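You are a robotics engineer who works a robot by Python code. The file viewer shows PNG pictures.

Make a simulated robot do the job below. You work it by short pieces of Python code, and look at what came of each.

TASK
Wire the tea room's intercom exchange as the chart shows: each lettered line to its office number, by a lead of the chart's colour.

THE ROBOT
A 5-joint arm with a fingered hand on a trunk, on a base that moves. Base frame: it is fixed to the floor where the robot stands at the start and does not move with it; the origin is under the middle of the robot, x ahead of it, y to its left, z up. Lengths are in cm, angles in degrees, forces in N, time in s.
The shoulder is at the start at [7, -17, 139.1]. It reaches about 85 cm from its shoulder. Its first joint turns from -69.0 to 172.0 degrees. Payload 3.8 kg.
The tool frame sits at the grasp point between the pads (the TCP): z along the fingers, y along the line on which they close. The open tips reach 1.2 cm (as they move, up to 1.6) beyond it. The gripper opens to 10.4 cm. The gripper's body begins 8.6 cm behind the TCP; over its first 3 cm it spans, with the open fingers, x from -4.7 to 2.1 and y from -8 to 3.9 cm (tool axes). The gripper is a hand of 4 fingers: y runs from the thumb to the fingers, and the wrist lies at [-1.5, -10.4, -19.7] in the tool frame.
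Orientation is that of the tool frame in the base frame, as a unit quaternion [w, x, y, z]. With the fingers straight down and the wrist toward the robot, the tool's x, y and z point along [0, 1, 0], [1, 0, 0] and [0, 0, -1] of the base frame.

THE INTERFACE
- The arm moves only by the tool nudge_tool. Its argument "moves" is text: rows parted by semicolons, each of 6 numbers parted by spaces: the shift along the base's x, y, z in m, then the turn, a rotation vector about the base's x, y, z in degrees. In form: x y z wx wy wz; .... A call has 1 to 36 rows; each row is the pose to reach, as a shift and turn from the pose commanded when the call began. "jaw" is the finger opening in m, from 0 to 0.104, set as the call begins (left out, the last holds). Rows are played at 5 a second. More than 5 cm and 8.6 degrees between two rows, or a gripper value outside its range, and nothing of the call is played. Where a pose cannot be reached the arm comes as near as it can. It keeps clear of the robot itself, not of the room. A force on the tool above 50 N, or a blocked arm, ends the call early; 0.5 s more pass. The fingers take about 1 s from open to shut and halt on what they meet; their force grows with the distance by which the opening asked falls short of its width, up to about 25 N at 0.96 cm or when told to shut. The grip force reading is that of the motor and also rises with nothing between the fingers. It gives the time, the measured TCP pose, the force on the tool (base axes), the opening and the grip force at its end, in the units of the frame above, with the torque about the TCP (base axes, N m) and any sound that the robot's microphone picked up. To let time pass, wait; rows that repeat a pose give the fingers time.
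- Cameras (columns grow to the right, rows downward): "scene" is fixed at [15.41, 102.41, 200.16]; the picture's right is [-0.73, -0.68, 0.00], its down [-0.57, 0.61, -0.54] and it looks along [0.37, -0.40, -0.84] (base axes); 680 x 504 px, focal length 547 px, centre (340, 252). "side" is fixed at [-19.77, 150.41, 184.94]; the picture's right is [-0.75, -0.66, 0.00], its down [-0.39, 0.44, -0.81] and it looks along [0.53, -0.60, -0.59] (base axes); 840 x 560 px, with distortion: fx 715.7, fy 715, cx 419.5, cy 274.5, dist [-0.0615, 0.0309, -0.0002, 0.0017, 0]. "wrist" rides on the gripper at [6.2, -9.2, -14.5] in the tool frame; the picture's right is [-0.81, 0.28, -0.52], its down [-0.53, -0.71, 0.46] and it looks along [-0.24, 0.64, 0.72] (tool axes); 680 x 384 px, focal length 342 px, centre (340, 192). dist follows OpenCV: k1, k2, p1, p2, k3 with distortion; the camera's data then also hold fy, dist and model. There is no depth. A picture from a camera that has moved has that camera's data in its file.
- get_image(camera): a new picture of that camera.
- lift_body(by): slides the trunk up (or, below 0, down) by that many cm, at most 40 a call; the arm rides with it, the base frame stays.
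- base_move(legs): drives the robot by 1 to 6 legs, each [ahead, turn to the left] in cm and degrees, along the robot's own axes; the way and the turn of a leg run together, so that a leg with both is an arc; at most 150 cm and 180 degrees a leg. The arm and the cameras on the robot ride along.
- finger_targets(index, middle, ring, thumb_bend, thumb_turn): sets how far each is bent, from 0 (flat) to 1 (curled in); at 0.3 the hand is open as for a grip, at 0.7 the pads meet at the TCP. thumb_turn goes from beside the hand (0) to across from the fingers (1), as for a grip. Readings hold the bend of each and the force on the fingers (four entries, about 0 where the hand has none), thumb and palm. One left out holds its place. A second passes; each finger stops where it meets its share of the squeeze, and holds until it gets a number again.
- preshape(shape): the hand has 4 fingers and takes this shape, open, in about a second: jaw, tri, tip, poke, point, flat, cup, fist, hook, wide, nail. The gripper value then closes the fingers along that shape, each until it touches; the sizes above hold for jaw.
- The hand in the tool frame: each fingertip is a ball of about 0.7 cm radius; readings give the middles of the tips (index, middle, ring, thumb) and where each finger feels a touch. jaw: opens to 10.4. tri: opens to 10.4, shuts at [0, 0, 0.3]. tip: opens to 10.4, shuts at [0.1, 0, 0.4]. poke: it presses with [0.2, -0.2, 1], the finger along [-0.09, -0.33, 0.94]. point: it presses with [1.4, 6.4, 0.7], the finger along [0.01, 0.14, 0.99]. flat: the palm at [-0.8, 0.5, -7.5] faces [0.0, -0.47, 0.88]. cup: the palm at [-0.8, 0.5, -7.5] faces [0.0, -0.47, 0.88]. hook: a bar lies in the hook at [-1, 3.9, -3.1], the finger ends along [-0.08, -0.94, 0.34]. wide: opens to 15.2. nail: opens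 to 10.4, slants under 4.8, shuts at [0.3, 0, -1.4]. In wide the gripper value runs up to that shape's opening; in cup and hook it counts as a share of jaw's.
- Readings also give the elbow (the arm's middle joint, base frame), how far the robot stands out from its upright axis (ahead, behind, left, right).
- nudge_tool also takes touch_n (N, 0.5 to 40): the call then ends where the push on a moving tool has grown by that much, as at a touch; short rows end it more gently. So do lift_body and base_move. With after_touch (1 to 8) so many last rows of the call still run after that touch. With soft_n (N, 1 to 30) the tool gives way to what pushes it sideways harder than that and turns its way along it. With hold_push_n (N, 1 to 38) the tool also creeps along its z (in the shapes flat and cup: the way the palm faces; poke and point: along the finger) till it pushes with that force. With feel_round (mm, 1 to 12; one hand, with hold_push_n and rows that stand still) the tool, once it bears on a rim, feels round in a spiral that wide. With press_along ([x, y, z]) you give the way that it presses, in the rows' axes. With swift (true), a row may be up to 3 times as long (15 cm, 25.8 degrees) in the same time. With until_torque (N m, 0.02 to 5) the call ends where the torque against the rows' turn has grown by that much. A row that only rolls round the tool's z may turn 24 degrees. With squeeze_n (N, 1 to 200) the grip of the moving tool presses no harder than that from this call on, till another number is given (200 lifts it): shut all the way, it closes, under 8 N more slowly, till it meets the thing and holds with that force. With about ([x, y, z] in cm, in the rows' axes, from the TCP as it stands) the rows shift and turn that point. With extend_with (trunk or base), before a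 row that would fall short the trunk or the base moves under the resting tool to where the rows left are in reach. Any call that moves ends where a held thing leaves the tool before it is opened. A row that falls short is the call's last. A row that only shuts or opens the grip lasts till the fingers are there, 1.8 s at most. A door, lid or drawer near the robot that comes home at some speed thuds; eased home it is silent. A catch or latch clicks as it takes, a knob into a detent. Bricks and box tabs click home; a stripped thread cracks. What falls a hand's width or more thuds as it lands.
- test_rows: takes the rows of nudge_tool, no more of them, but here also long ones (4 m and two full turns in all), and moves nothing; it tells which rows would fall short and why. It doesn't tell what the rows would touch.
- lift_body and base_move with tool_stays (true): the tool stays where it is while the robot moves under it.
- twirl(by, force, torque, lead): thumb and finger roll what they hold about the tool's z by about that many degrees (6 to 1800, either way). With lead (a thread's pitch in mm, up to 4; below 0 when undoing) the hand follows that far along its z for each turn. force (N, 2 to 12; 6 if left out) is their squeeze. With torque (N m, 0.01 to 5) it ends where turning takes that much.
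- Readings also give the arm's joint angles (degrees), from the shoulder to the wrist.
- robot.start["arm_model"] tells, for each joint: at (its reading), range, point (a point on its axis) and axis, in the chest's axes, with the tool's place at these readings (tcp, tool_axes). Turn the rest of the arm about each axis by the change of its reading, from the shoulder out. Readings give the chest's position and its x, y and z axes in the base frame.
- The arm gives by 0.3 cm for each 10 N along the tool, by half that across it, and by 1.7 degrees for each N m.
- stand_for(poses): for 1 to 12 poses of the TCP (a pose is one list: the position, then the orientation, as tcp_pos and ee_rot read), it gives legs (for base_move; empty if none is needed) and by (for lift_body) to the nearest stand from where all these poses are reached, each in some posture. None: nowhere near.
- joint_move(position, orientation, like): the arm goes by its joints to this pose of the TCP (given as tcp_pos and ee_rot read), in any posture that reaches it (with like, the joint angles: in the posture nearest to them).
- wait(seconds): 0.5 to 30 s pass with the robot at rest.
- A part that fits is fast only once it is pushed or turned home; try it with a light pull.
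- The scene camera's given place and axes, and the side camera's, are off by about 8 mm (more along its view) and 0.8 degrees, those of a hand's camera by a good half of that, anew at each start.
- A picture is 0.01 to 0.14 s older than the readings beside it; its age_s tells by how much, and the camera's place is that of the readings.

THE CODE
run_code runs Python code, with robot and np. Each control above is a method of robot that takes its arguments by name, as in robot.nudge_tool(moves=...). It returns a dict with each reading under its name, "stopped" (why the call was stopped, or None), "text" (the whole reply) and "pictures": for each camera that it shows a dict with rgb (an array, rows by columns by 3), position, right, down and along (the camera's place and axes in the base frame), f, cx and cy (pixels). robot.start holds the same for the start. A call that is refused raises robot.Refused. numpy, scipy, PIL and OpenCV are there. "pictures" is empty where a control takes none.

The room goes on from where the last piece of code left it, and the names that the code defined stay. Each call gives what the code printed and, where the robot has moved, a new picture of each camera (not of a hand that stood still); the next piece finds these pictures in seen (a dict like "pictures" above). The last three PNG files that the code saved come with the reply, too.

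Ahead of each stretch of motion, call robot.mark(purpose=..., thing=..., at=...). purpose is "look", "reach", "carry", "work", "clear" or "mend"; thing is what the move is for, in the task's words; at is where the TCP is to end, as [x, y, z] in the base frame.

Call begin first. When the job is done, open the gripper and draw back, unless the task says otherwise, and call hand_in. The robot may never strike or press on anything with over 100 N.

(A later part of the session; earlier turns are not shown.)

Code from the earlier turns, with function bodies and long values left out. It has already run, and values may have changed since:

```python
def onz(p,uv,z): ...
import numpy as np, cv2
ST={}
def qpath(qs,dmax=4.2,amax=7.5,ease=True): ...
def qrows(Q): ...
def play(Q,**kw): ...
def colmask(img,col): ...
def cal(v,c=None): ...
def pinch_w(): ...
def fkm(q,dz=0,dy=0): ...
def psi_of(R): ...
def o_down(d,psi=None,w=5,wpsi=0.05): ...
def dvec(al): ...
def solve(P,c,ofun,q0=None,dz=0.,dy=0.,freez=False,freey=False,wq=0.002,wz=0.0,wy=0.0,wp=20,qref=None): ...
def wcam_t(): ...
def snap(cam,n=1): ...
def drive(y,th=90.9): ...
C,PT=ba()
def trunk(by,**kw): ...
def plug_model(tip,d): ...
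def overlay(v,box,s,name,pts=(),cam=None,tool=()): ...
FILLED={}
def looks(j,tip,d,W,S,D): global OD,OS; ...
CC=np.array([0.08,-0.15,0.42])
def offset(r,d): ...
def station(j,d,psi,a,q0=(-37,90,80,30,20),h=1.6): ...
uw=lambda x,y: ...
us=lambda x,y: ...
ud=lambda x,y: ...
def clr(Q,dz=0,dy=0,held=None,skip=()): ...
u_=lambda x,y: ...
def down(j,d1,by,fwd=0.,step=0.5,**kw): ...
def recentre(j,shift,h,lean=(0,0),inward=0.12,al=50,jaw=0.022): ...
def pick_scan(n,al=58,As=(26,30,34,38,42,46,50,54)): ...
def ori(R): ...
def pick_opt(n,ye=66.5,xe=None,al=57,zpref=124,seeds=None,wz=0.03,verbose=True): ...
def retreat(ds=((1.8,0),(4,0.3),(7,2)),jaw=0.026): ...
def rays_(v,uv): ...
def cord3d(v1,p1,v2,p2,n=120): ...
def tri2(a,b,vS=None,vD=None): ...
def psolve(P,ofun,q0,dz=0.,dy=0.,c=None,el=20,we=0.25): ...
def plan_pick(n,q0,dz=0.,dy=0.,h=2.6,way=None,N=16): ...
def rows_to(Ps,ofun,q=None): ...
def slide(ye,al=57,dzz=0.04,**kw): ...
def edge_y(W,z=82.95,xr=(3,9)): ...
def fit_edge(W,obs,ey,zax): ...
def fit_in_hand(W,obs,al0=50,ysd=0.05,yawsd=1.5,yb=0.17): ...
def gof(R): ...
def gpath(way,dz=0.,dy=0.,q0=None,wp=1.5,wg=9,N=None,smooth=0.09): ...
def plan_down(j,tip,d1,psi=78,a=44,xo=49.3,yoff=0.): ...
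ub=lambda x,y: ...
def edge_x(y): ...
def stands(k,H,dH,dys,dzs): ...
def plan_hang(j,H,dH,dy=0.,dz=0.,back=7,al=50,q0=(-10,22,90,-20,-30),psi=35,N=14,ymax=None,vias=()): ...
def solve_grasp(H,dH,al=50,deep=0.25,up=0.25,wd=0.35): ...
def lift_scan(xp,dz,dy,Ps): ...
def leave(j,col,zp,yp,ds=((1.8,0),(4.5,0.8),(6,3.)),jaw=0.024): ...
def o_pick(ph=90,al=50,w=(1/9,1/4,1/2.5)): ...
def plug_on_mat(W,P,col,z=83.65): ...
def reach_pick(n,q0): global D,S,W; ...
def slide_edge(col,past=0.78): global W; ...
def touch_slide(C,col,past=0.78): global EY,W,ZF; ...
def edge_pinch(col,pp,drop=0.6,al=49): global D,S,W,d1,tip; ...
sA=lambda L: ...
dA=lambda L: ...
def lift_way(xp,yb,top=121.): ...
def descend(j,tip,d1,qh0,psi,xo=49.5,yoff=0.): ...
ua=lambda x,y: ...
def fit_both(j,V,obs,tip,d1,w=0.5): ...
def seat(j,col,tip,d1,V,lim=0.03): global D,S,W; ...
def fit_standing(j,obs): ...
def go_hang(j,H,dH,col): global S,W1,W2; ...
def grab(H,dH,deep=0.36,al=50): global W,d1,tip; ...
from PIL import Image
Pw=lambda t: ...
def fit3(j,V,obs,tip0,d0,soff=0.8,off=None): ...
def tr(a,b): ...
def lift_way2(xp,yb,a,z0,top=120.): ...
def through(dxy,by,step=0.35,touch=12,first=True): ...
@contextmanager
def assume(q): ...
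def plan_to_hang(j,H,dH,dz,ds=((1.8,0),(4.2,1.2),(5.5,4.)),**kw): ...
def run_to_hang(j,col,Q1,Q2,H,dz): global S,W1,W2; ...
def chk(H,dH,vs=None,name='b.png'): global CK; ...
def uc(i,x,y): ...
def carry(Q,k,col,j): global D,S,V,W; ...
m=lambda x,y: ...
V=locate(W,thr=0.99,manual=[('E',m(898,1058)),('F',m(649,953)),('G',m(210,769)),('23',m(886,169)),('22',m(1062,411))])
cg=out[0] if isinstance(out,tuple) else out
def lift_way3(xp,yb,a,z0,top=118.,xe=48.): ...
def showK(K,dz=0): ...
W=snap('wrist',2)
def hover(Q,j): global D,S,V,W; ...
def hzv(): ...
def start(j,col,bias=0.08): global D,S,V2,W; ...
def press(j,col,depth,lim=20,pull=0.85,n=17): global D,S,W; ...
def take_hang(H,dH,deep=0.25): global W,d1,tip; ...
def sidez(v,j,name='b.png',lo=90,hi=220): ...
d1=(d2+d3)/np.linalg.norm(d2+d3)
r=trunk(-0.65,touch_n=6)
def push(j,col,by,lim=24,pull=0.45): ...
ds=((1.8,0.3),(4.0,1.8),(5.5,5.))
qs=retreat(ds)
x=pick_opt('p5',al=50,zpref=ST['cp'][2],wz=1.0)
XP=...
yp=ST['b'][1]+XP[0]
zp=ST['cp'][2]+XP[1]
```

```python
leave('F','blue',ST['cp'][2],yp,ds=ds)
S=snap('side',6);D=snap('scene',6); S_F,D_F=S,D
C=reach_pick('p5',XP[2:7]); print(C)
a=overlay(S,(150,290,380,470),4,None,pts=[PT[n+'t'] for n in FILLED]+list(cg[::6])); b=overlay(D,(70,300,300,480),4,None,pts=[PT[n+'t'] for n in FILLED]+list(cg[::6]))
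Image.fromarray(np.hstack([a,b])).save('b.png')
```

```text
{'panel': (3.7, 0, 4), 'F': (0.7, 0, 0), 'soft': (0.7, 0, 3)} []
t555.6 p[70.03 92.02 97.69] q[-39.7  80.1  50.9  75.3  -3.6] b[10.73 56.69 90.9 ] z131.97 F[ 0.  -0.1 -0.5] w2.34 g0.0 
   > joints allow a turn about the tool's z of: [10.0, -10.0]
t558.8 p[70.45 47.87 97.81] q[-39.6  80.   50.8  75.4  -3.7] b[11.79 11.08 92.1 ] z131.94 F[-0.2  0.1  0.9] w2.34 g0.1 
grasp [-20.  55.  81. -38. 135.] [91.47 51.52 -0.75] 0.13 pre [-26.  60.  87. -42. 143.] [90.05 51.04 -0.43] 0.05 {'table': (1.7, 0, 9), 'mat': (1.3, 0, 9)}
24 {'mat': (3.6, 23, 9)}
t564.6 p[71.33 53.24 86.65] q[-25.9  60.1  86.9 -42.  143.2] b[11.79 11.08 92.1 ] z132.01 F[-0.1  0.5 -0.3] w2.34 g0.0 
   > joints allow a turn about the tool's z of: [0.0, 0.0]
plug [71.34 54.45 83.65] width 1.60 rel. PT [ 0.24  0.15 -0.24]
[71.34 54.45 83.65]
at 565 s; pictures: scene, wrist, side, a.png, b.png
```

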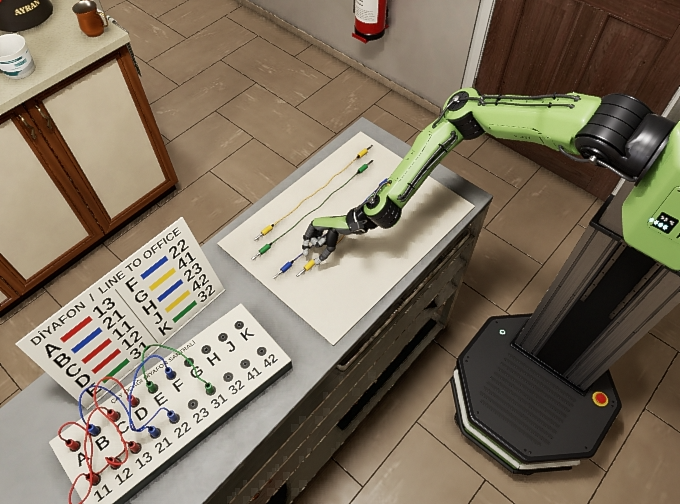

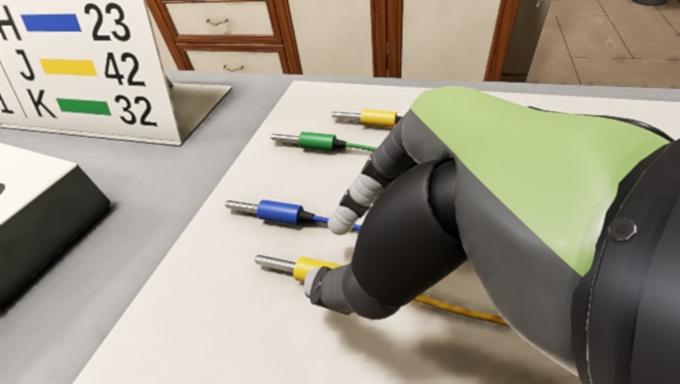

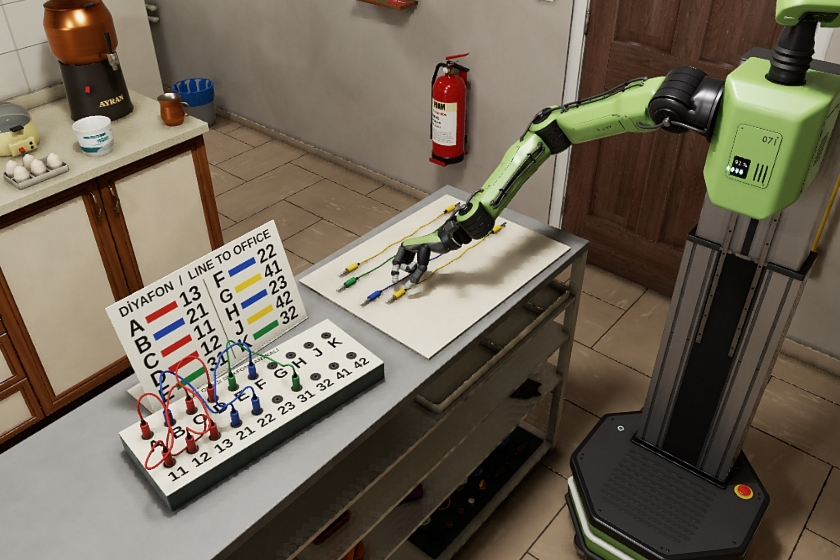

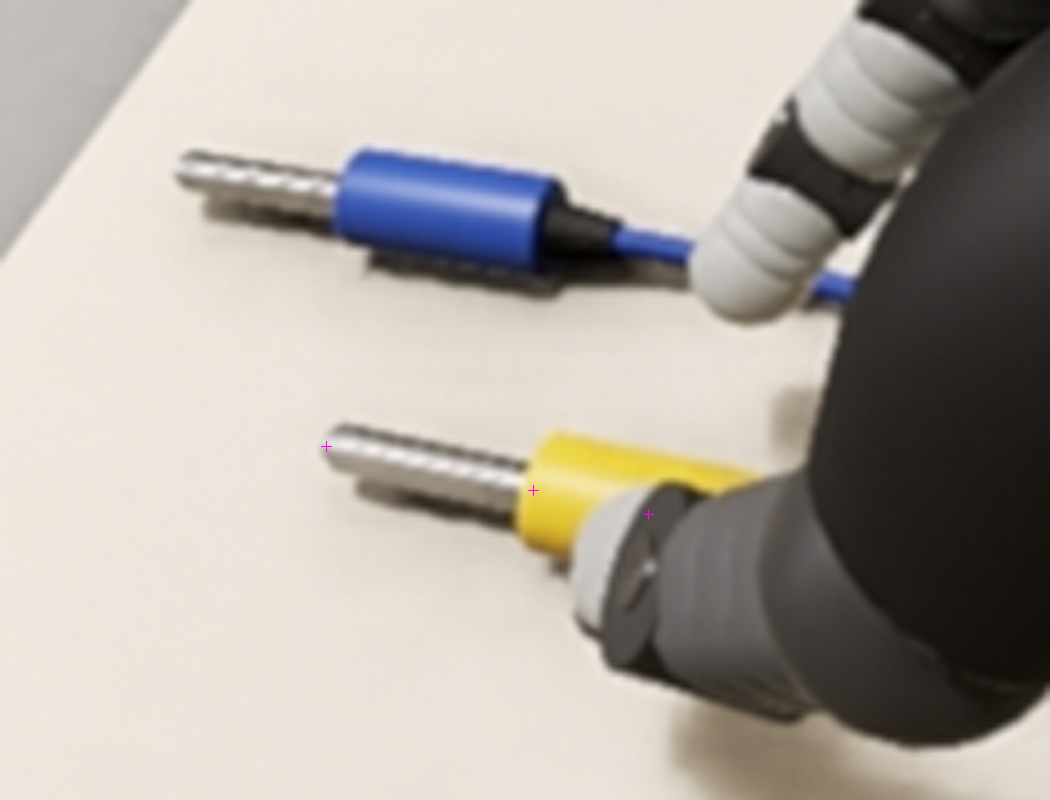

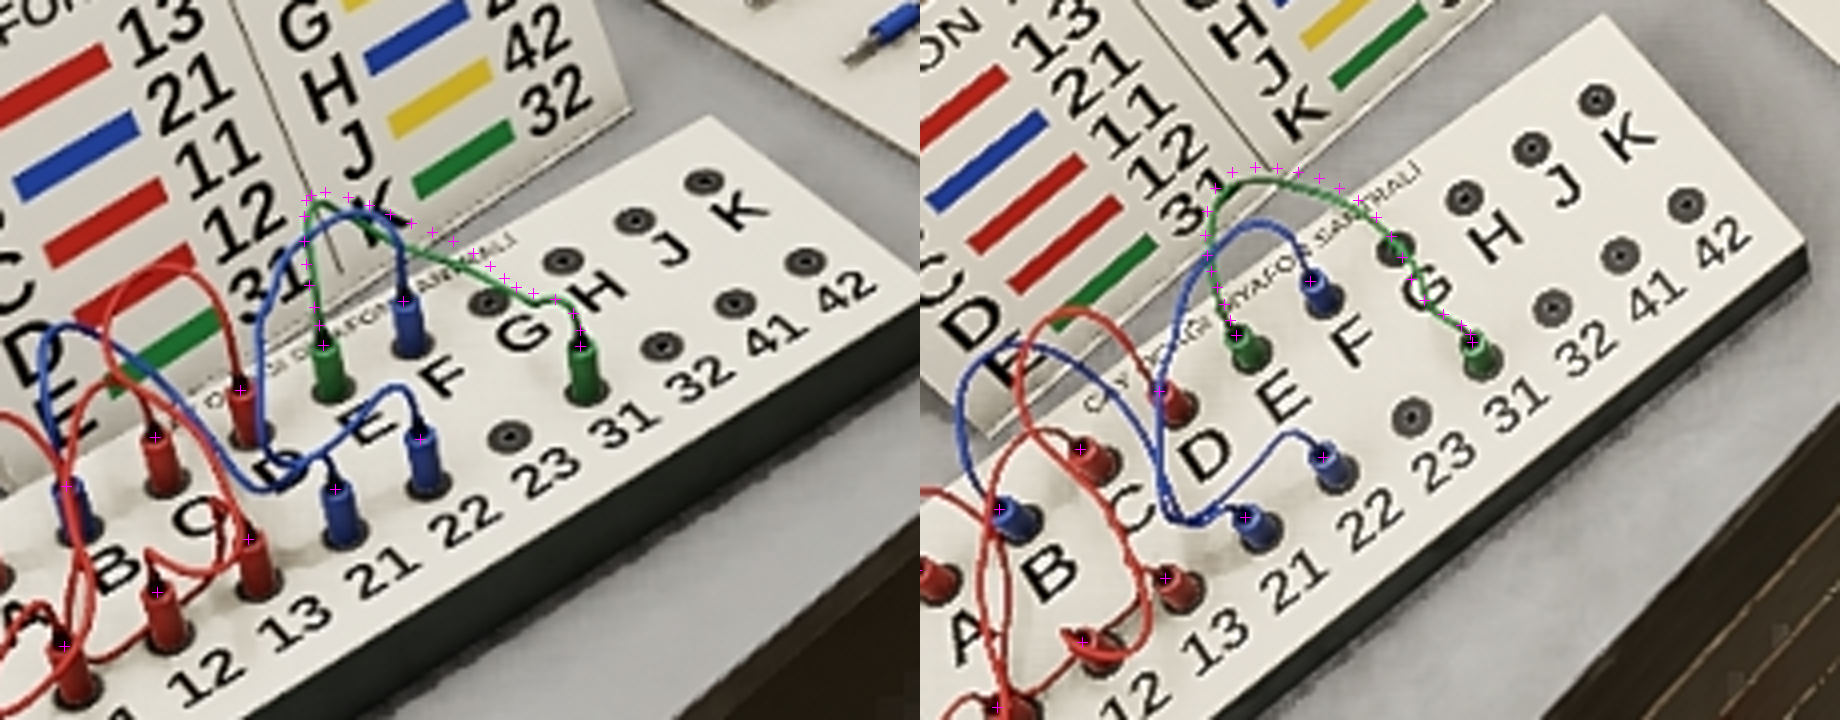

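```python
pp,cp=touch_slide(C,'yellow',past=0.7); print(pp,cp)
```

```text
edge [65.71 65.74 65.86 65.74 65.62 65.74 65.68 65.65 65.74 65.74 65.74]
t566.6 p[71.27 53.83 84.17] q[-19.7  54.2  81.1 -40.3 134.4] b[11.79 11.08 92.1 ] z132.00 F[0.2 0.3 1. ] w2.34 g0.0 STOP: stopped in row 5: the force on the tool changed by as much as was asked; the commanded pose now lies on the row's line, as far along as the tool got
   > touch: [[-0.53, 2.01, 1.25], -, -, -]
   > joints allow a turn about the tool's z of: [0.0, 0.0]
   > stopped in row 5: the force on the tool changed by as much as was asked; the commanded pose now lies on the row's line, as far along as the tool got
t567.9 p[71.22 53.81 84.14] q[-19.7  54.2  81.1 -40.3 134.4] b[11.79 11.08 92.1 ] z132.01 F[-0.3 -0.5  1.4] w1.10 g2.9 
   > mean force: [-0.15, -0.19, 0.87]
   > touch: [[0.11, 0.56, 0.42], -, -, [-0.06, -0.99, 0.49]]
   > joints allow a turn about the tool's z of: [0.0, 0.0]
flat pinch [70.97 54.09 83.92] offset 0.29 [3.4, 0.0, 0.0, 0.0, 4.4, 0.0]
slide end [ 12.  41.  57. -38. 107.] [90.59 52.05 -0.05] 0.0
t570.8 p[71.31 66.34 84.19] q[ 12.3  40.8  56.8 -37.8 107. ] b[11.79 11.08 92.1 ] z132.01 F[0.3 0.2 0.5] w0.77 g2.7 
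   > touch: [[0.0, 0.59, 0.45], -, -, [-0.12, -0.77, 0.41]]
   > joints allow a turn about the tool's z of: [0.0, 0.0]
offset 0.45 [71.17 66.61 84.  ] [3.5, 0.0, 0.0, 0.0, 3.4, 0.2]
edge [65.65 64.24 65.8  65.74 65.74 65.71]
plug [71.16 67.01 83.56] width 1.80 rel. PT [-0.21  0.54 -0.3 ]
pinch past edge 0.75, centre past edge 1.10 z 83.85533227030122 83.85704921409842
0.7478210709391107 1.1016247699917159
at 571 s; pictures: scene, wrist, side, a.png
```

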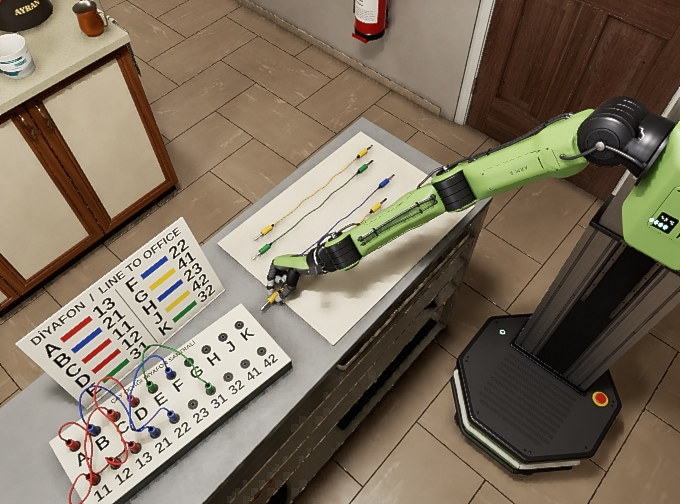

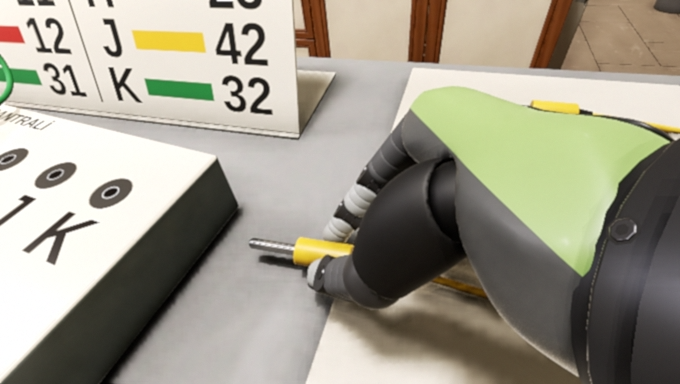

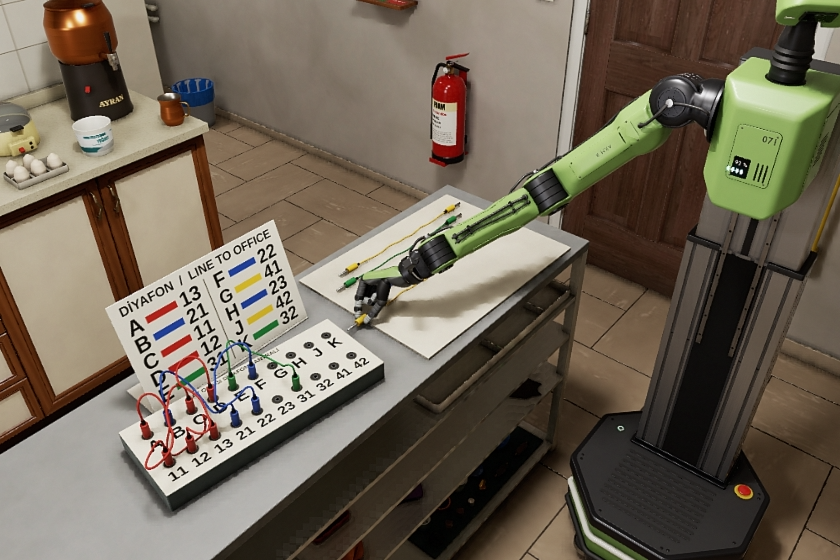

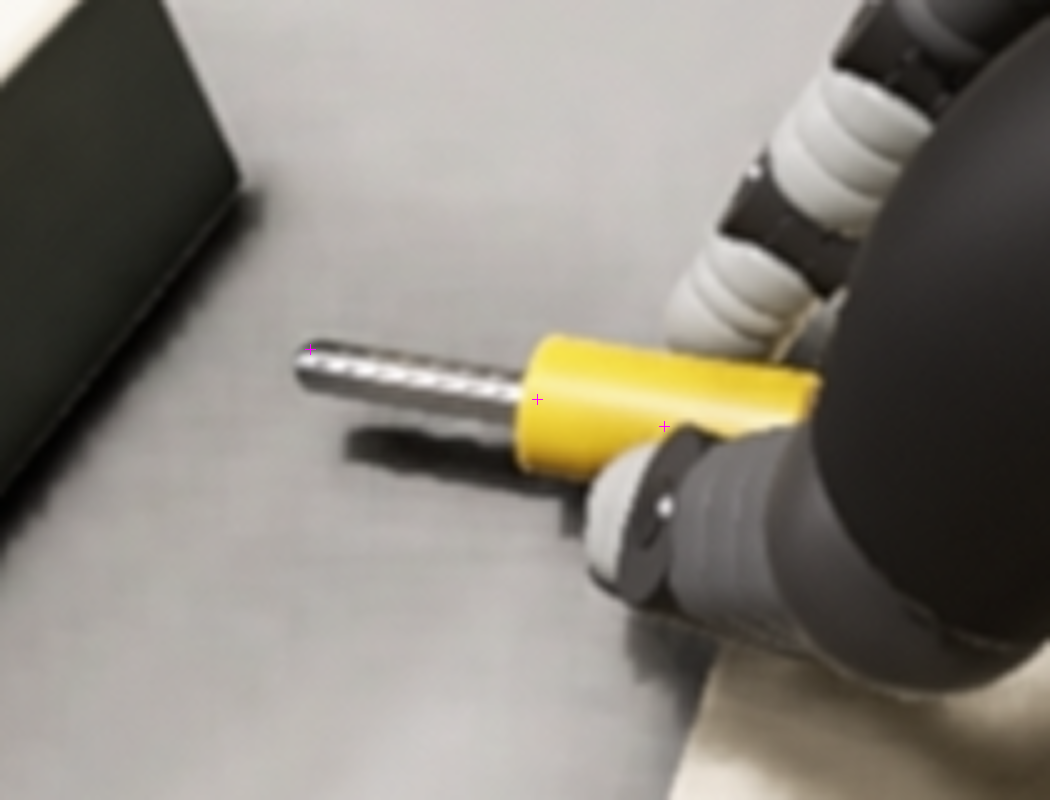

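```python
o=edge_pinch('yellow',pp,drop=0.45); print(o,ST['tips'][[0,3]])
```

```text
[ 11.  41.  55. -32. 109.] [92.31 49.05 -0.14] 0.04
t572.6 p[71.37 66.16 83.7 ] q[ 10.9  40.9  55.3 -31.5 108.9] b[11.79 11.08 92.1 ] z132.01 F[-0.2  0.6  0.9] w1.89 g0.0 
   > joints allow a turn about the tool's z of: [0.0, 0.0]
t574.1 p[71.38 66.15 83.69] q[ 10.9  40.9  55.3 -31.6 108.9] b[11.79 11.08 92.1 ] z132.01 F[ 0.1  0.4 -0.3] w1.23 g5.3 
   > mean force: [-0.12, 0.02, 0.18]
   > touch: [[0.07, 0.79, 0.46], -, -, [0.04, -0.73, 0.32]]
   > joints allow a turn about the tool's z of: [0.0, 0.0]
offset 0.14 [71.32 66.42 83.49] [92.51 49.18 -0.02]
0.13713551347282038 [[ 0.13  1.25  0.38]
 [ 0.02 -1.34  0.28]]
at 574 s; pictures: scene, wrist, side, a.png
```

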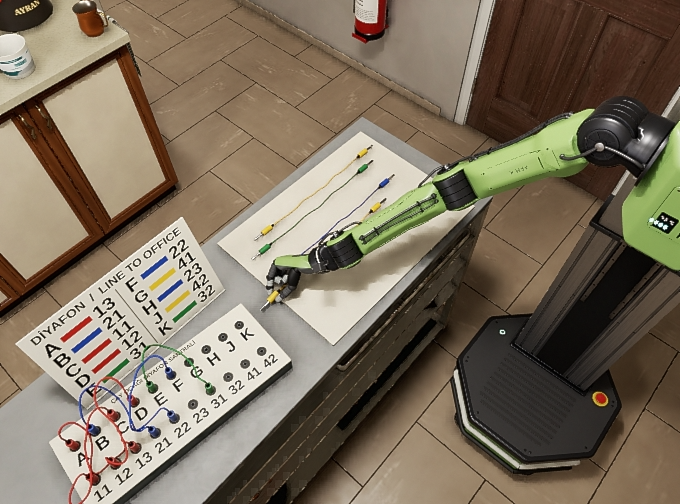

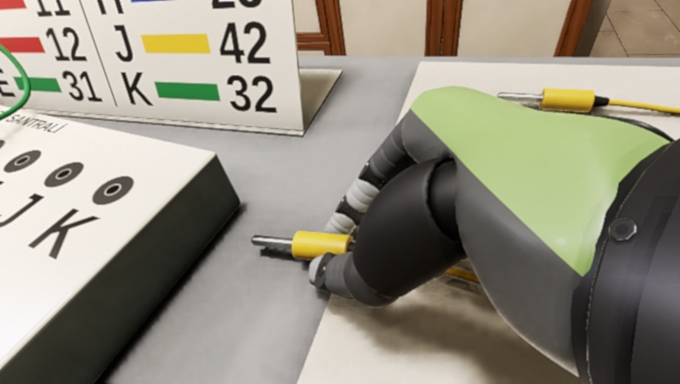

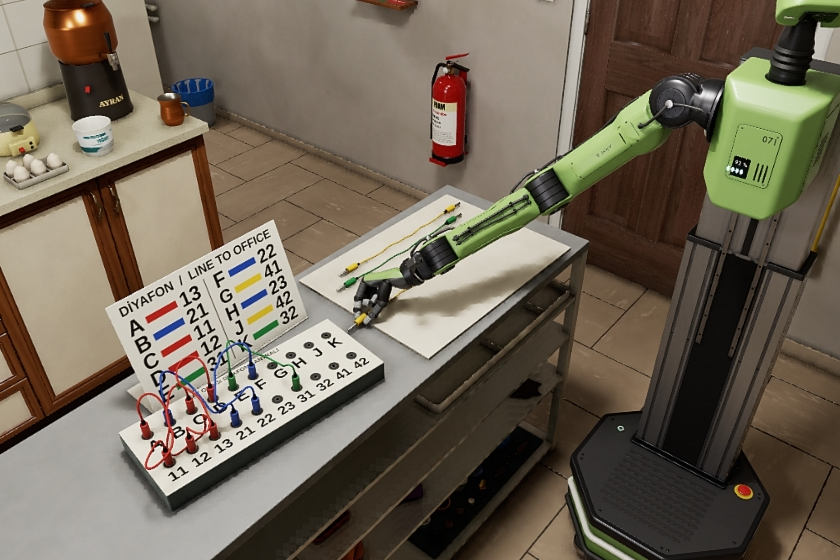

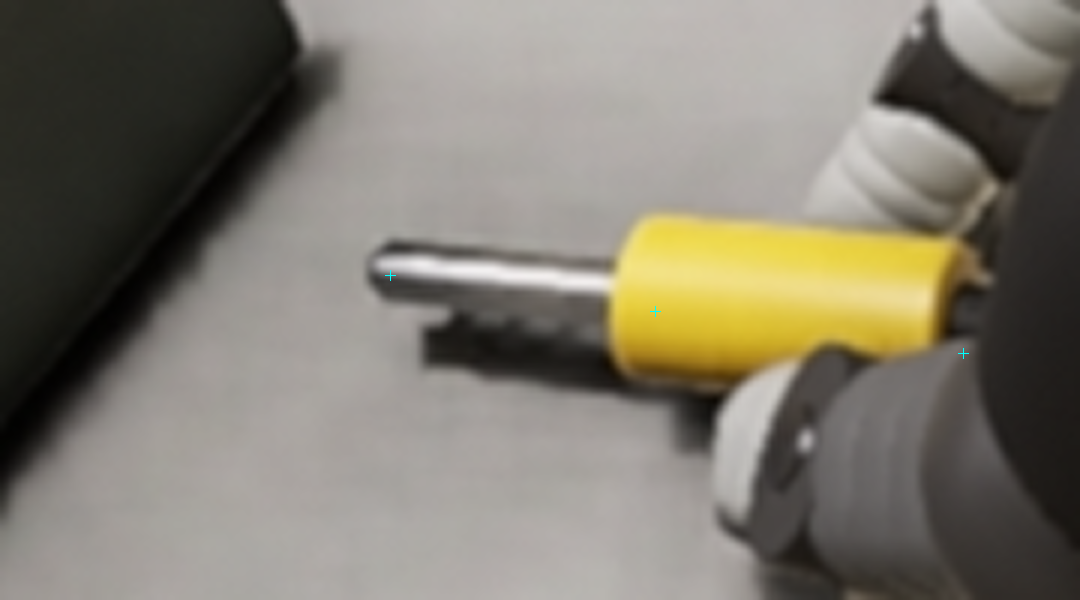

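```python
tip,d1=fit_in_hand(W,[(0.3,uw(397,271),0.5),(None,uw(580,289),0.4),(2.85,uw(640,295),0.8),(5.85,uw(952,320),2.0)],al0=44)
for a in (40,42,44): print(a,station('41',dvec(50),78,a))
qh0,zh,_,c=station('41',dvec(50),78,42.)
xp=pinch_w()[0]; yb=ST['b'][1]
K=gpath(lift_way3(xp,yb,50,83.4,top=117,xe=47.5),wg=7); showK(K)
Q=qpath(K,dmax=4,amax=8.4,ease=False); print(len(Q),clr(Q[2:],0,0,tip))
print(robot.test_rows(moves=qrows(Q))['text'][:300])
```

```text
alpha 45.5 yaw -1.7 along 0.50 offset -0.13 y -0.01 ct [0.07 0.12 0.33] res [ 0.4 -0.1 -0.  -0.4 -0.1 -0.3  0.5 -0.2 -1.1]
40 (array([-41.97,  75.18,  75.36,  41.22,  -6.44]), np.float64(131.13666255259346), np.float64(32.283248129790124), np.float64(0.002181791856685374))
42 (array([-40.72,  77.64,  76.32,  39.96,  -3.69]), np.float64(129.45425694745936), np.float64(30.283248129790124), np.float64(0.0016816192655763418))
44 (array([-39.4 ,  80.28,  77.14,  38.89,  -0.75]), np.float64(127.58081245346612), np.float64(28.283248129790124), np.float64(0.001236604243038089))
[ 11.  41.  55. -32. 109.] [71.2 66.5 83.4] [-0.65  0.    0.76] psi 93
[  0.  50.  69. -27. 110.] [71.3 66.1 90.1] [-0.67 -0.17  0.72] psi 94
[-13.  66.  77. -12. 106.] [70.9 65.  97.6] [-0.5  -0.4   0.77] psi 99
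[-28.  91.  74.  16.  86.] [ 70.3  64.3 104.7] [ 0.08 -0.42  0.9 ] psi 85
[-36. 107.  62.  50.  53.] [ 68.3  64.  111.1] [ 0.46 -0.12  0.88] psi 71
[-37. 117.  63.  77.  19.] [ 58.8  62.8 116.3] [0.6  0.04 0.8 ] psi 104
[-39. 125.  76.  81. -12.] [ 47.5  61.  116. ] [0.7  0.19 0.69] psi 134
29 {}
would fall short: row 23 (row 23: the arm can't take that pose from this posture; short by 1.8 cm and 336.0 degrees; another posture of the arm reaches the last pose; with extend_with the robot looks for a place from which the rows are in reach)
fingertips at the last pose, as now bent (base frame):
at 574 s; pictures: scene, wrist, side
```

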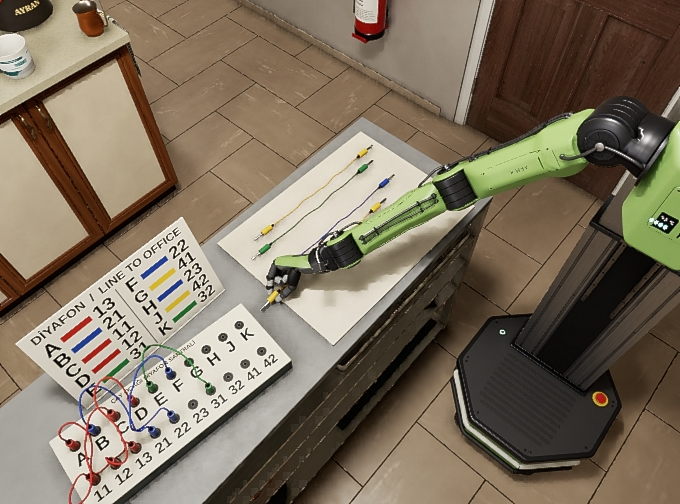

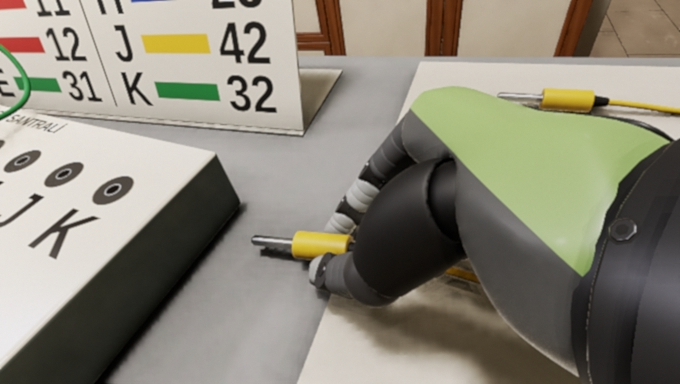

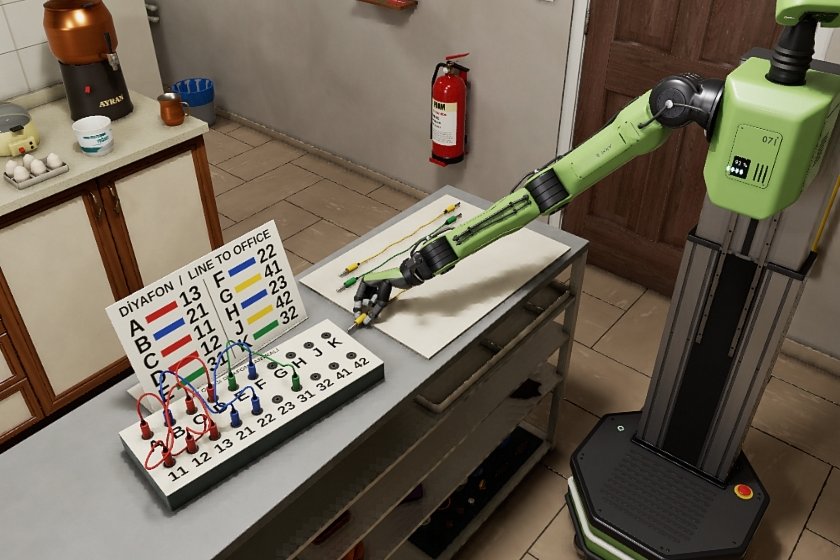

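```python
robot.mark(purpose='carry',thing='yellow lead, to office 41',at=[62.1,83.4,94.0])
def play2(Q,k=None):
    k=k or len(Q)//2
    r=play(Q[:k]); assert not r['stopped']
    t_=robot.test_rows(moves=qrows(Q[k:]))['text']
    if 'every row' not in t_: print(t_[:300]); return r
    return play(Q[k:])
r=play2(Q,12); print(offset(r,d1))
W=snap('wrist',2); overlay(W,(190,195,370,295),6,'a.png',tool=plug_model(tip,d1));
```

```text
t577.1 p[ 70.2   64.36 105.65] q[-28.8  92.3  73.1  18.   84.9] b[11.79 11.08 92.1 ] z132.01 F[-0.3  0.3 -0.1] w1.23 g5.4 
   > touch: [[0.1, 0.84, 0.48], -, -, [0.13, -0.7, 0.18]]
   > joints allow a turn about the tool's z of: [0.0, 0.0]
t580.9 p[ 47.6   60.59 116.4 ] q[-39.3 125.5  75.5  81.8 -12.2] b[11.79 11.08 92.1 ] z132.00 F[-0.2  1.2 -0.9] w1.17 g5.7 
   > touch: [[0.05, 0.74, 0.38], -, -, [0.01, -0.74, 0.2]]
   > joints allow a turn about the tool's z of: [0.0, 0.0]
-0.09454378821653676
at 581 s; pictures: scene, wrist, side, a.png
```

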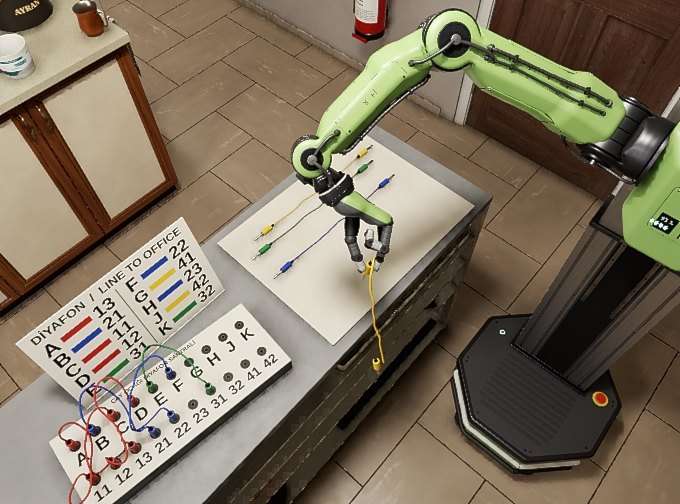

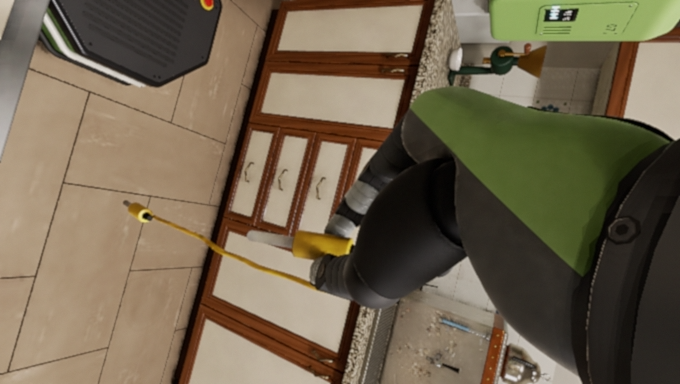

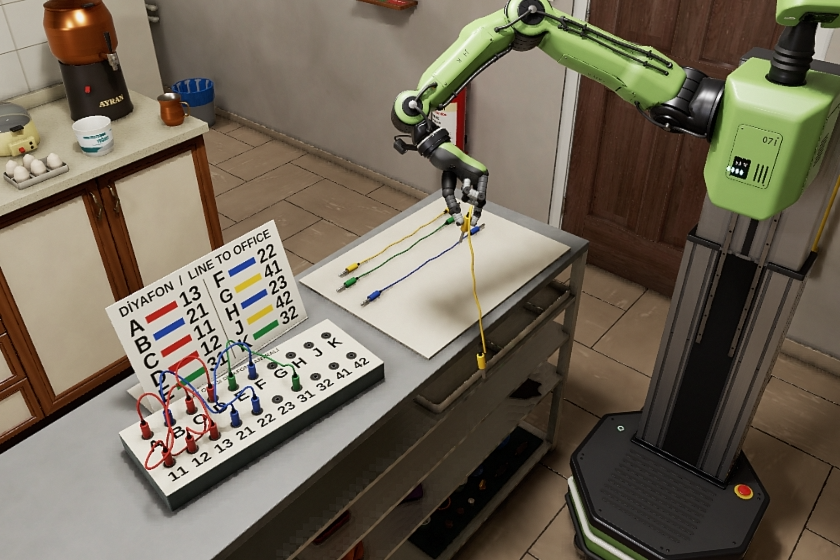

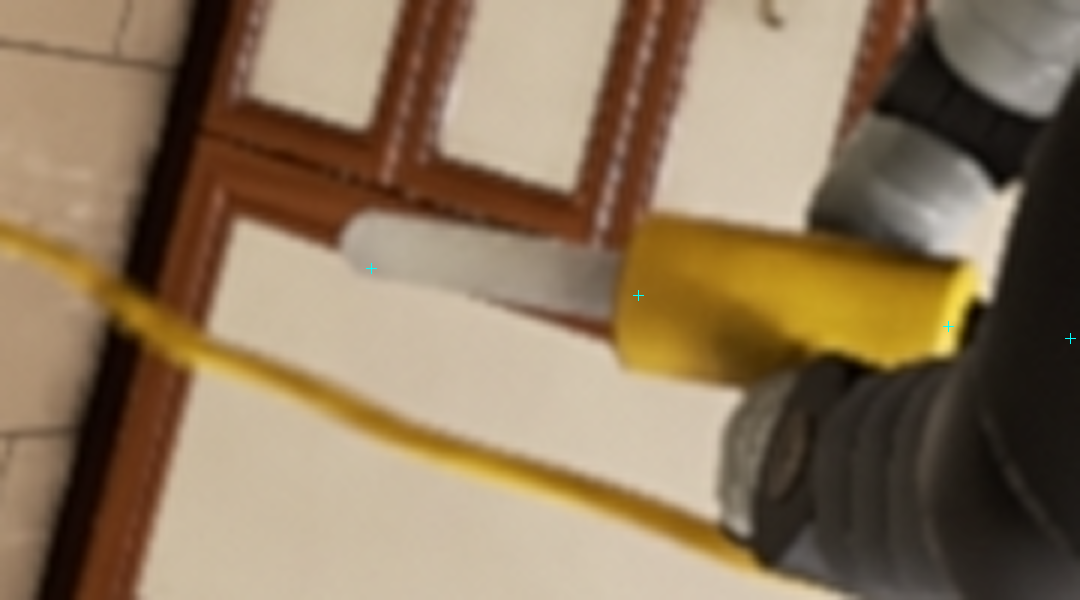

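```python
tip,d1=fit_in_hand(W,[(0.3,uw(372,243),0.5),(None,uw(590,282),0.4),(2.85,uw(642,291),0.8),(5.85,uw(958,338),2.0)],al0=52)
r=drive(40.4)
Q=descend('41',tip,d1,qh0,78,xo=46.3)
for q in Q[::3]:
    p,R=fkm(q); print(np.round(q),np.round(p+R@CC,1),'psi %.0f'%psi_of(R))
print(robot.test_rows(moves=qrows(Q))['text'][:60])
def freeplug(col,n=5,box=None):
    out=[]
    for k in range(n):
        v=snap('wrist',1); m_=colmask(v['rgb'],col)[:, :235]
        lab,nn=ndi.label(ndi.binary_opening(m_,np.ones((7,7))))
        if nn==0: out.append(None); continue
        i=np.argmax(ndi.sum(m_,lab,range(1,nn+1)))+1; cy,cx=ndi.center_of_mass(lab==i)
        out.append(np.round(onz(cal(v),np.array([cx,cy]),ST['p'][2]-29.5)[0],1))
    return out
import scipy.ndimage as ndi
print(freeplug('yellow',8))
```

```text
alpha 56.2 yaw -3.4 along 0.50 offset 0.03 y -0.02 ct [0.04 0.13 0.35] res [ 1.  -0.1 -0.1 -1.5 -0.2 -0.2  0.8 -0.4 -2.2]
t585.8 p[ 47.9   88.79 116.22] q[-39.3 125.5  75.4  81.8 -12.2] b[10.94 39.87 90.8 ] z131.83 F[ 0.6  0.6 -0.8] w1.17 g5.2 
   > touch: [[0.11, 0.71, 0.29], -, -, [0.13, -0.71, 0.22]]
14 [-36.  76.  75.  45.  -6.] psi 82 {} home {'panel': (2.0, 0, 4)}
[-39. 123.  77.  80. -14.] [ 47.5  88.4 114.8] psi 134
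[-42. 111.  86.  68. -23.] [ 46.3  85.6 107.4] psi 130
[-45. 101.  84.  60. -22.] [ 50.8  84.5 101.7] psi 116
[-43.  90.  78.  55. -14.] [57.4 83.4 97.7] psi 100
[-36.  77.  76.  47.  -6.] [61.3 83.4 94.6] psi 85
every row is in reach
fingertips at the last pose, as now be
[array([37.3, 96.8, 86.7]), array([35.6, 97.2, 86.7]), array([33.9, 97.1, 86.7]), array([33.1, 96.7, 86.7]), array([33.6, 96.1, 86.7]), array([29.5, 96.5, 86.7]), array([44.7, 92.2, 86.7]), array([32.4, 94.3, 86.7])]
at 586 s; pictures: scene, wrist, side
```

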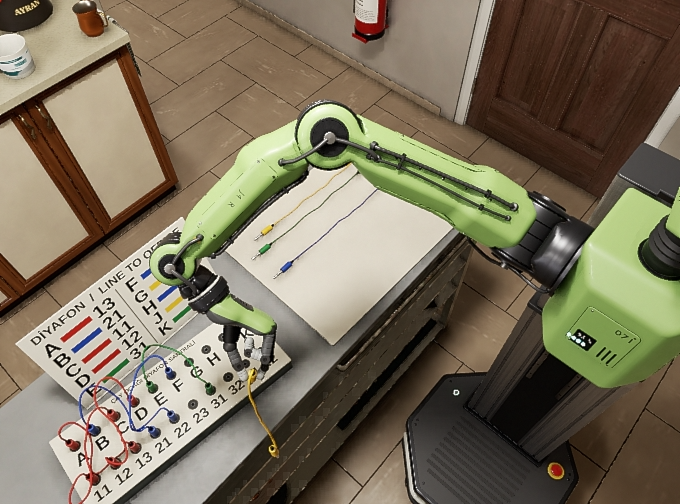

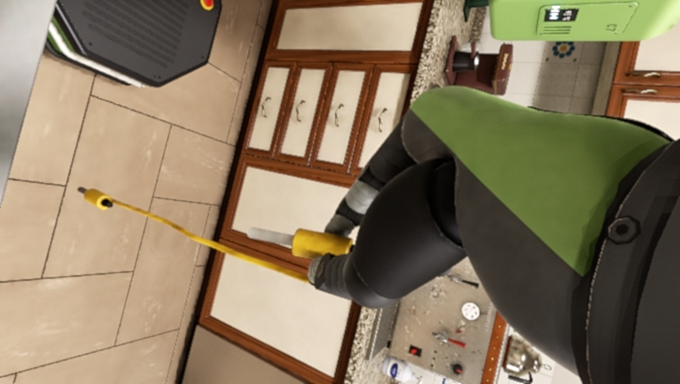

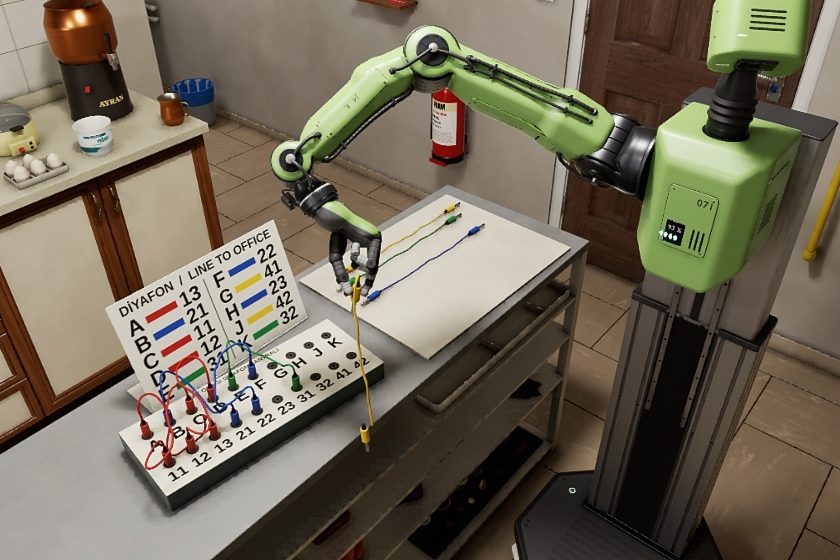

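```python
o=freeplug('yellow',22); print(np.array([x for x in o if x is not None])[:,:2].T)
```

```text
[[32.9 33.  33.4 33.6 35.3 37.  40.5 36.3 36.3 35.7 35.4 34.6 33.8 32.1 31.7 45.6 45.2 29.6 30.3 32.2 32.4 32.4]
 [93.7 94.4 94.9 95.4 95.6 95.7 95.  96.3 96.4 96.5 96.4 96.2 96.  96.1 95.5 92.  91.6 95.  94.5 93.7 93.5 93.5]]
at 590 s; pictures: none, as the robot has not moved
```

```python
def swing(col,z,n=16,box=(200,400,340,504)):
    out=[]
    for k in range(n):
        v=snap('scene',1); im=np.asarray(v['rgb'],float); r_,g_,b_=im[...,0],im[...,1],im[...,2]
        if col=='yellow': m_=(r_>120)&(g_>90)&(b_<0.35*g_)
        elif col=='green': m_=(g_>70)&(g_>1.4*r_)&(g_>1.15*b_)
        else: m_=(b_>80)&(b_>1.5*r_)&(b_>1.3*g_)
        sub=m_[box[1]:box[3],box[0]:box[2]]
        dn=ndi.uniform_filter(sub.astype(float),7); cy,cx=np.unravel_index(dn.argmax(),dn.shape)
        out.append(onz(cal(v),np.array([cx+box[0],cy+box[1]]),z)[0][:2])
    return np.round(np.array(out).T,1)
print(swing('yellow',87.5,20))
```

```text
[[46.8 55.6 47.4 55.6 48.  55.9 55.9 55.9 48.1 55.6 55.7 55.7 47.7 47.7 47.  47.1 46.5 46.5 45.8 45.8]
 [91.5 88.5 92.1 88.8 92.6 88.8 88.8 88.8 93.3 88.8 88.6 88.6 93.2 93.2 92.8 92.9 92.3 92.3 91.7 91.7]]
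at 593 s; pictures: none, as the robot has not moved
```

```python
def descend2(j,qh0,psi,xo=45.5):
    P=pinch_w(); g=ST['R'].T@np.array([0,0,-1.])
    K0=gpath([((xo,P[1]-0.6,P[2]-0.7),g,ST['q'])],wg=4)
    with assume(K0[-1]): Q=descend(j,tip,d1,qh0,psi,xo=xo+0.3)
    Q=[(ST['q']+K0[-1])/2,K0[-1]]+list(Q)
    print(robot.test_rows(moves=qrows(Q))['text'][:60])
    return Q
Q=descend2('41',qh0,78)
hover(Q,'41')
```

```text
14 [-36.  76.  75.  45.  -6.] psi 82 {} home {'panel': (2.0, 0, 4)}
every row is in reach
fingertips at the last pose, as now be
t599.7 p[62.03 82.99 94.13] q[-35.7  75.6  75.   44.8  -6.2] b[10.94 39.86 90.8 ] z132.00 F[ 0.3  0.  -0.2] w1.18 g5.5 
   > touch: [[0.1, 0.74, 0.25], -, -, [0.09, -0.67, 0.19]]
   > joints allow a turn about the tool's z of: [0.0, -20.0]
offset -0.34256239500593355
32 0.60 [ 0.07 -0.3 ]; 41 0.67 [ 0.09 -0.27]; 42 0.69 [ 0.09 -0.24]; 
shift [-0.03  0.13  0.08 -0.    0.01 -0.03] res [-0.1  0.2  0.1 -0.1  0.1  0. ]
at 600 s; pictures: scene, wrist, side, a.png
```

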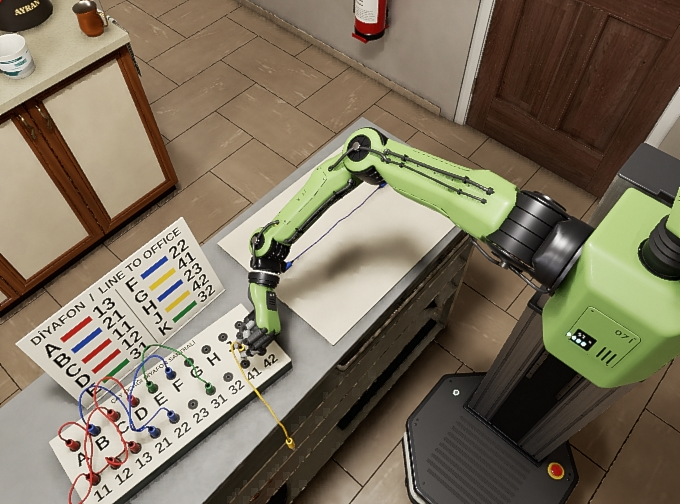

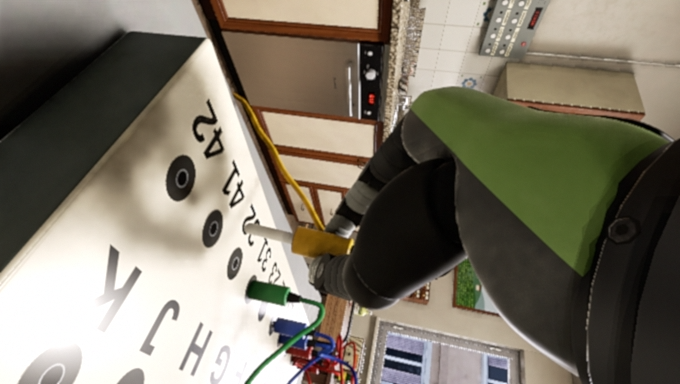

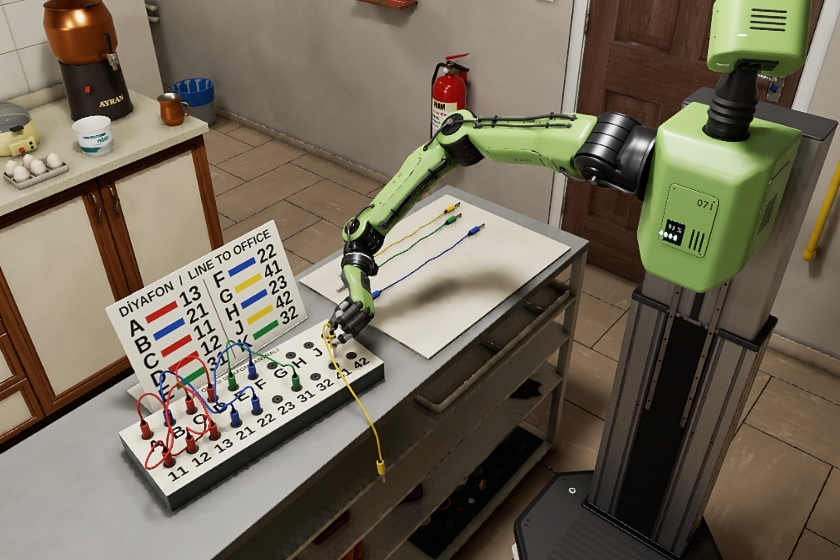

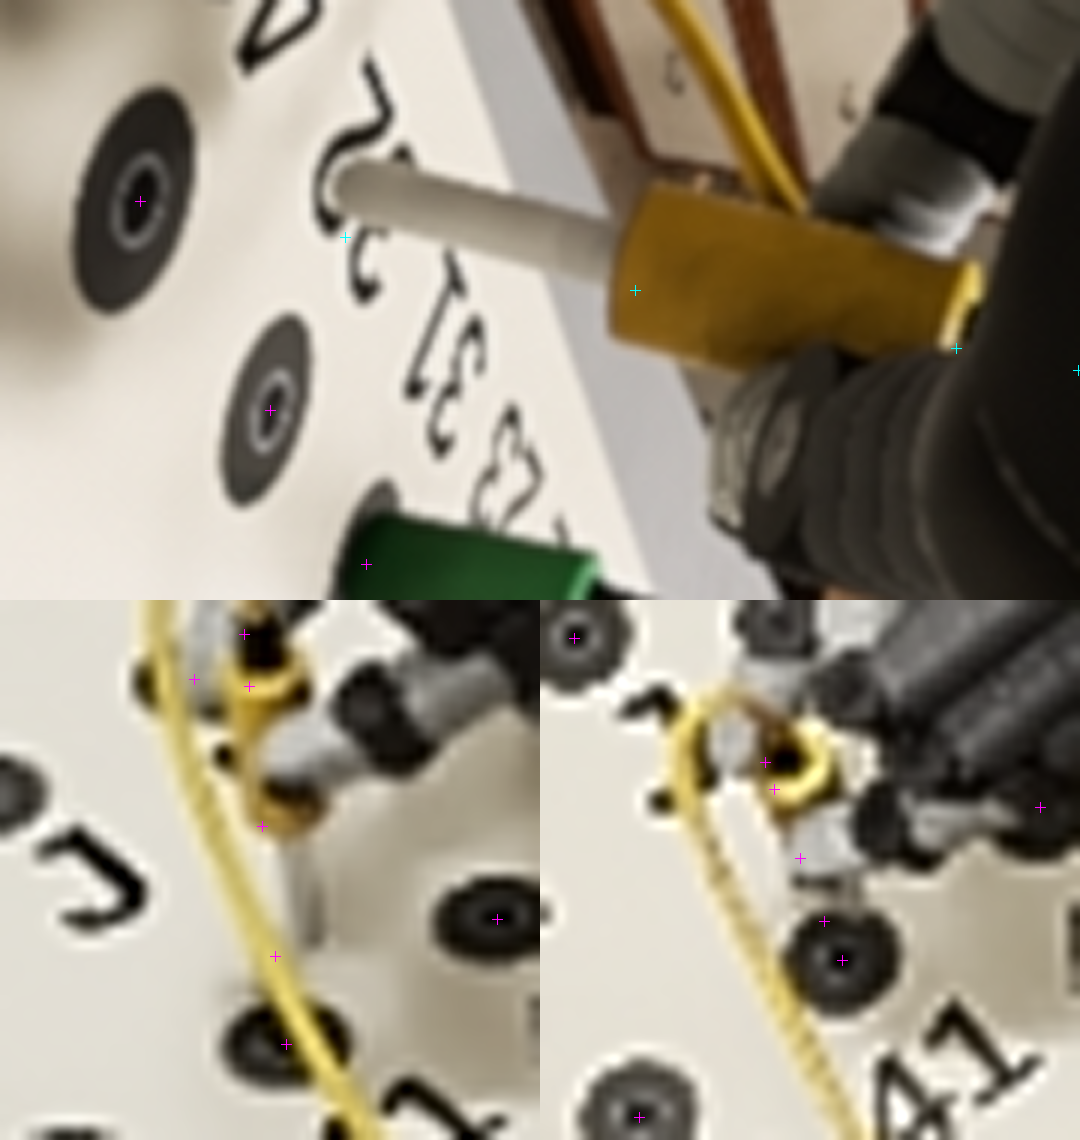

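```python
obs=[(V,0.3,uw(364,188),0.5),(V,None,uw(590,245),0.4),(V,2.85,uw(638,259),0.8),(V,5.85,uw(958,335),2),(S,0.3,us(311,930),0.8),(S,None,us(298,860),0.5),(S,5.85,us(265,666),0.5),(D,5.85,ud(792,768),0.8)]
t3,d3=fit3('41',V,obs,tip,d1)
t2,d2=fit_both('41',V,obs,tip,d1)
looks('41',t3,d3,V,S,D)
tip_,d_=(t2+t3)/2,(d2+d3)/np.linalg.norm(d2+d3)
q,_,_,c=solve(PT['41']+[0,0,-0.75],tip_,o_down(d_,None,2),q0=ST['q']); print(np.round(q),c,psi_of(fkm(q)[1]),clr([q],-2.8))
```

```text
alpha 60.7 yaw -1.5 pinch s=4.78 perp 0.46 side off [-0.23  0.18] res [ 0.6  0.3  0.3 -1.  -0.5  0.2  0.4  0.3 -1.   0.6 -0.6  0.6 -0.3 -0.1  1.1  2.3  1.  -0.3  0.2]
world d [-0.04 -0.06 -1.  ] tip rel jack [-0.23 -0.77  2.14]
tip [ 4.43 -0.08  2.4 ] d [ 0.87 -0.03  0.49] alpha 60.4 yaw -1.7 len 4.34 off [ 0.22 -0.04 -0.39] res [ 0.9  0.5 -0.  -1.1 -0.7 -0.   0.1  0.3 -0.7  0.5 -0.2  1.1 -0.4  0.5 -0.7  1.8 -0.1  0.5  0.2]
alpha 61.7 yaw -1.9 along 0.46 offset -0.34 y -0.01 ct [0.06 0.08 0.36] res [ 0.7 -0.1  0.1 -1.  -0.5  0.   0.4 -0.3 -1.3]
[-0.04 -0.06 -1.  ] [-0.27 -0.67  2.11]
[-0.04 -0.09 -1.  ] [-0.26 -0.73  2.12]
[-32.  68.  77.  36. -13.] 0.00040596266699214397 73.15766884669435 {'panel': (1.2, 0, 4)}
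at 600 s; pictures: a.png
```

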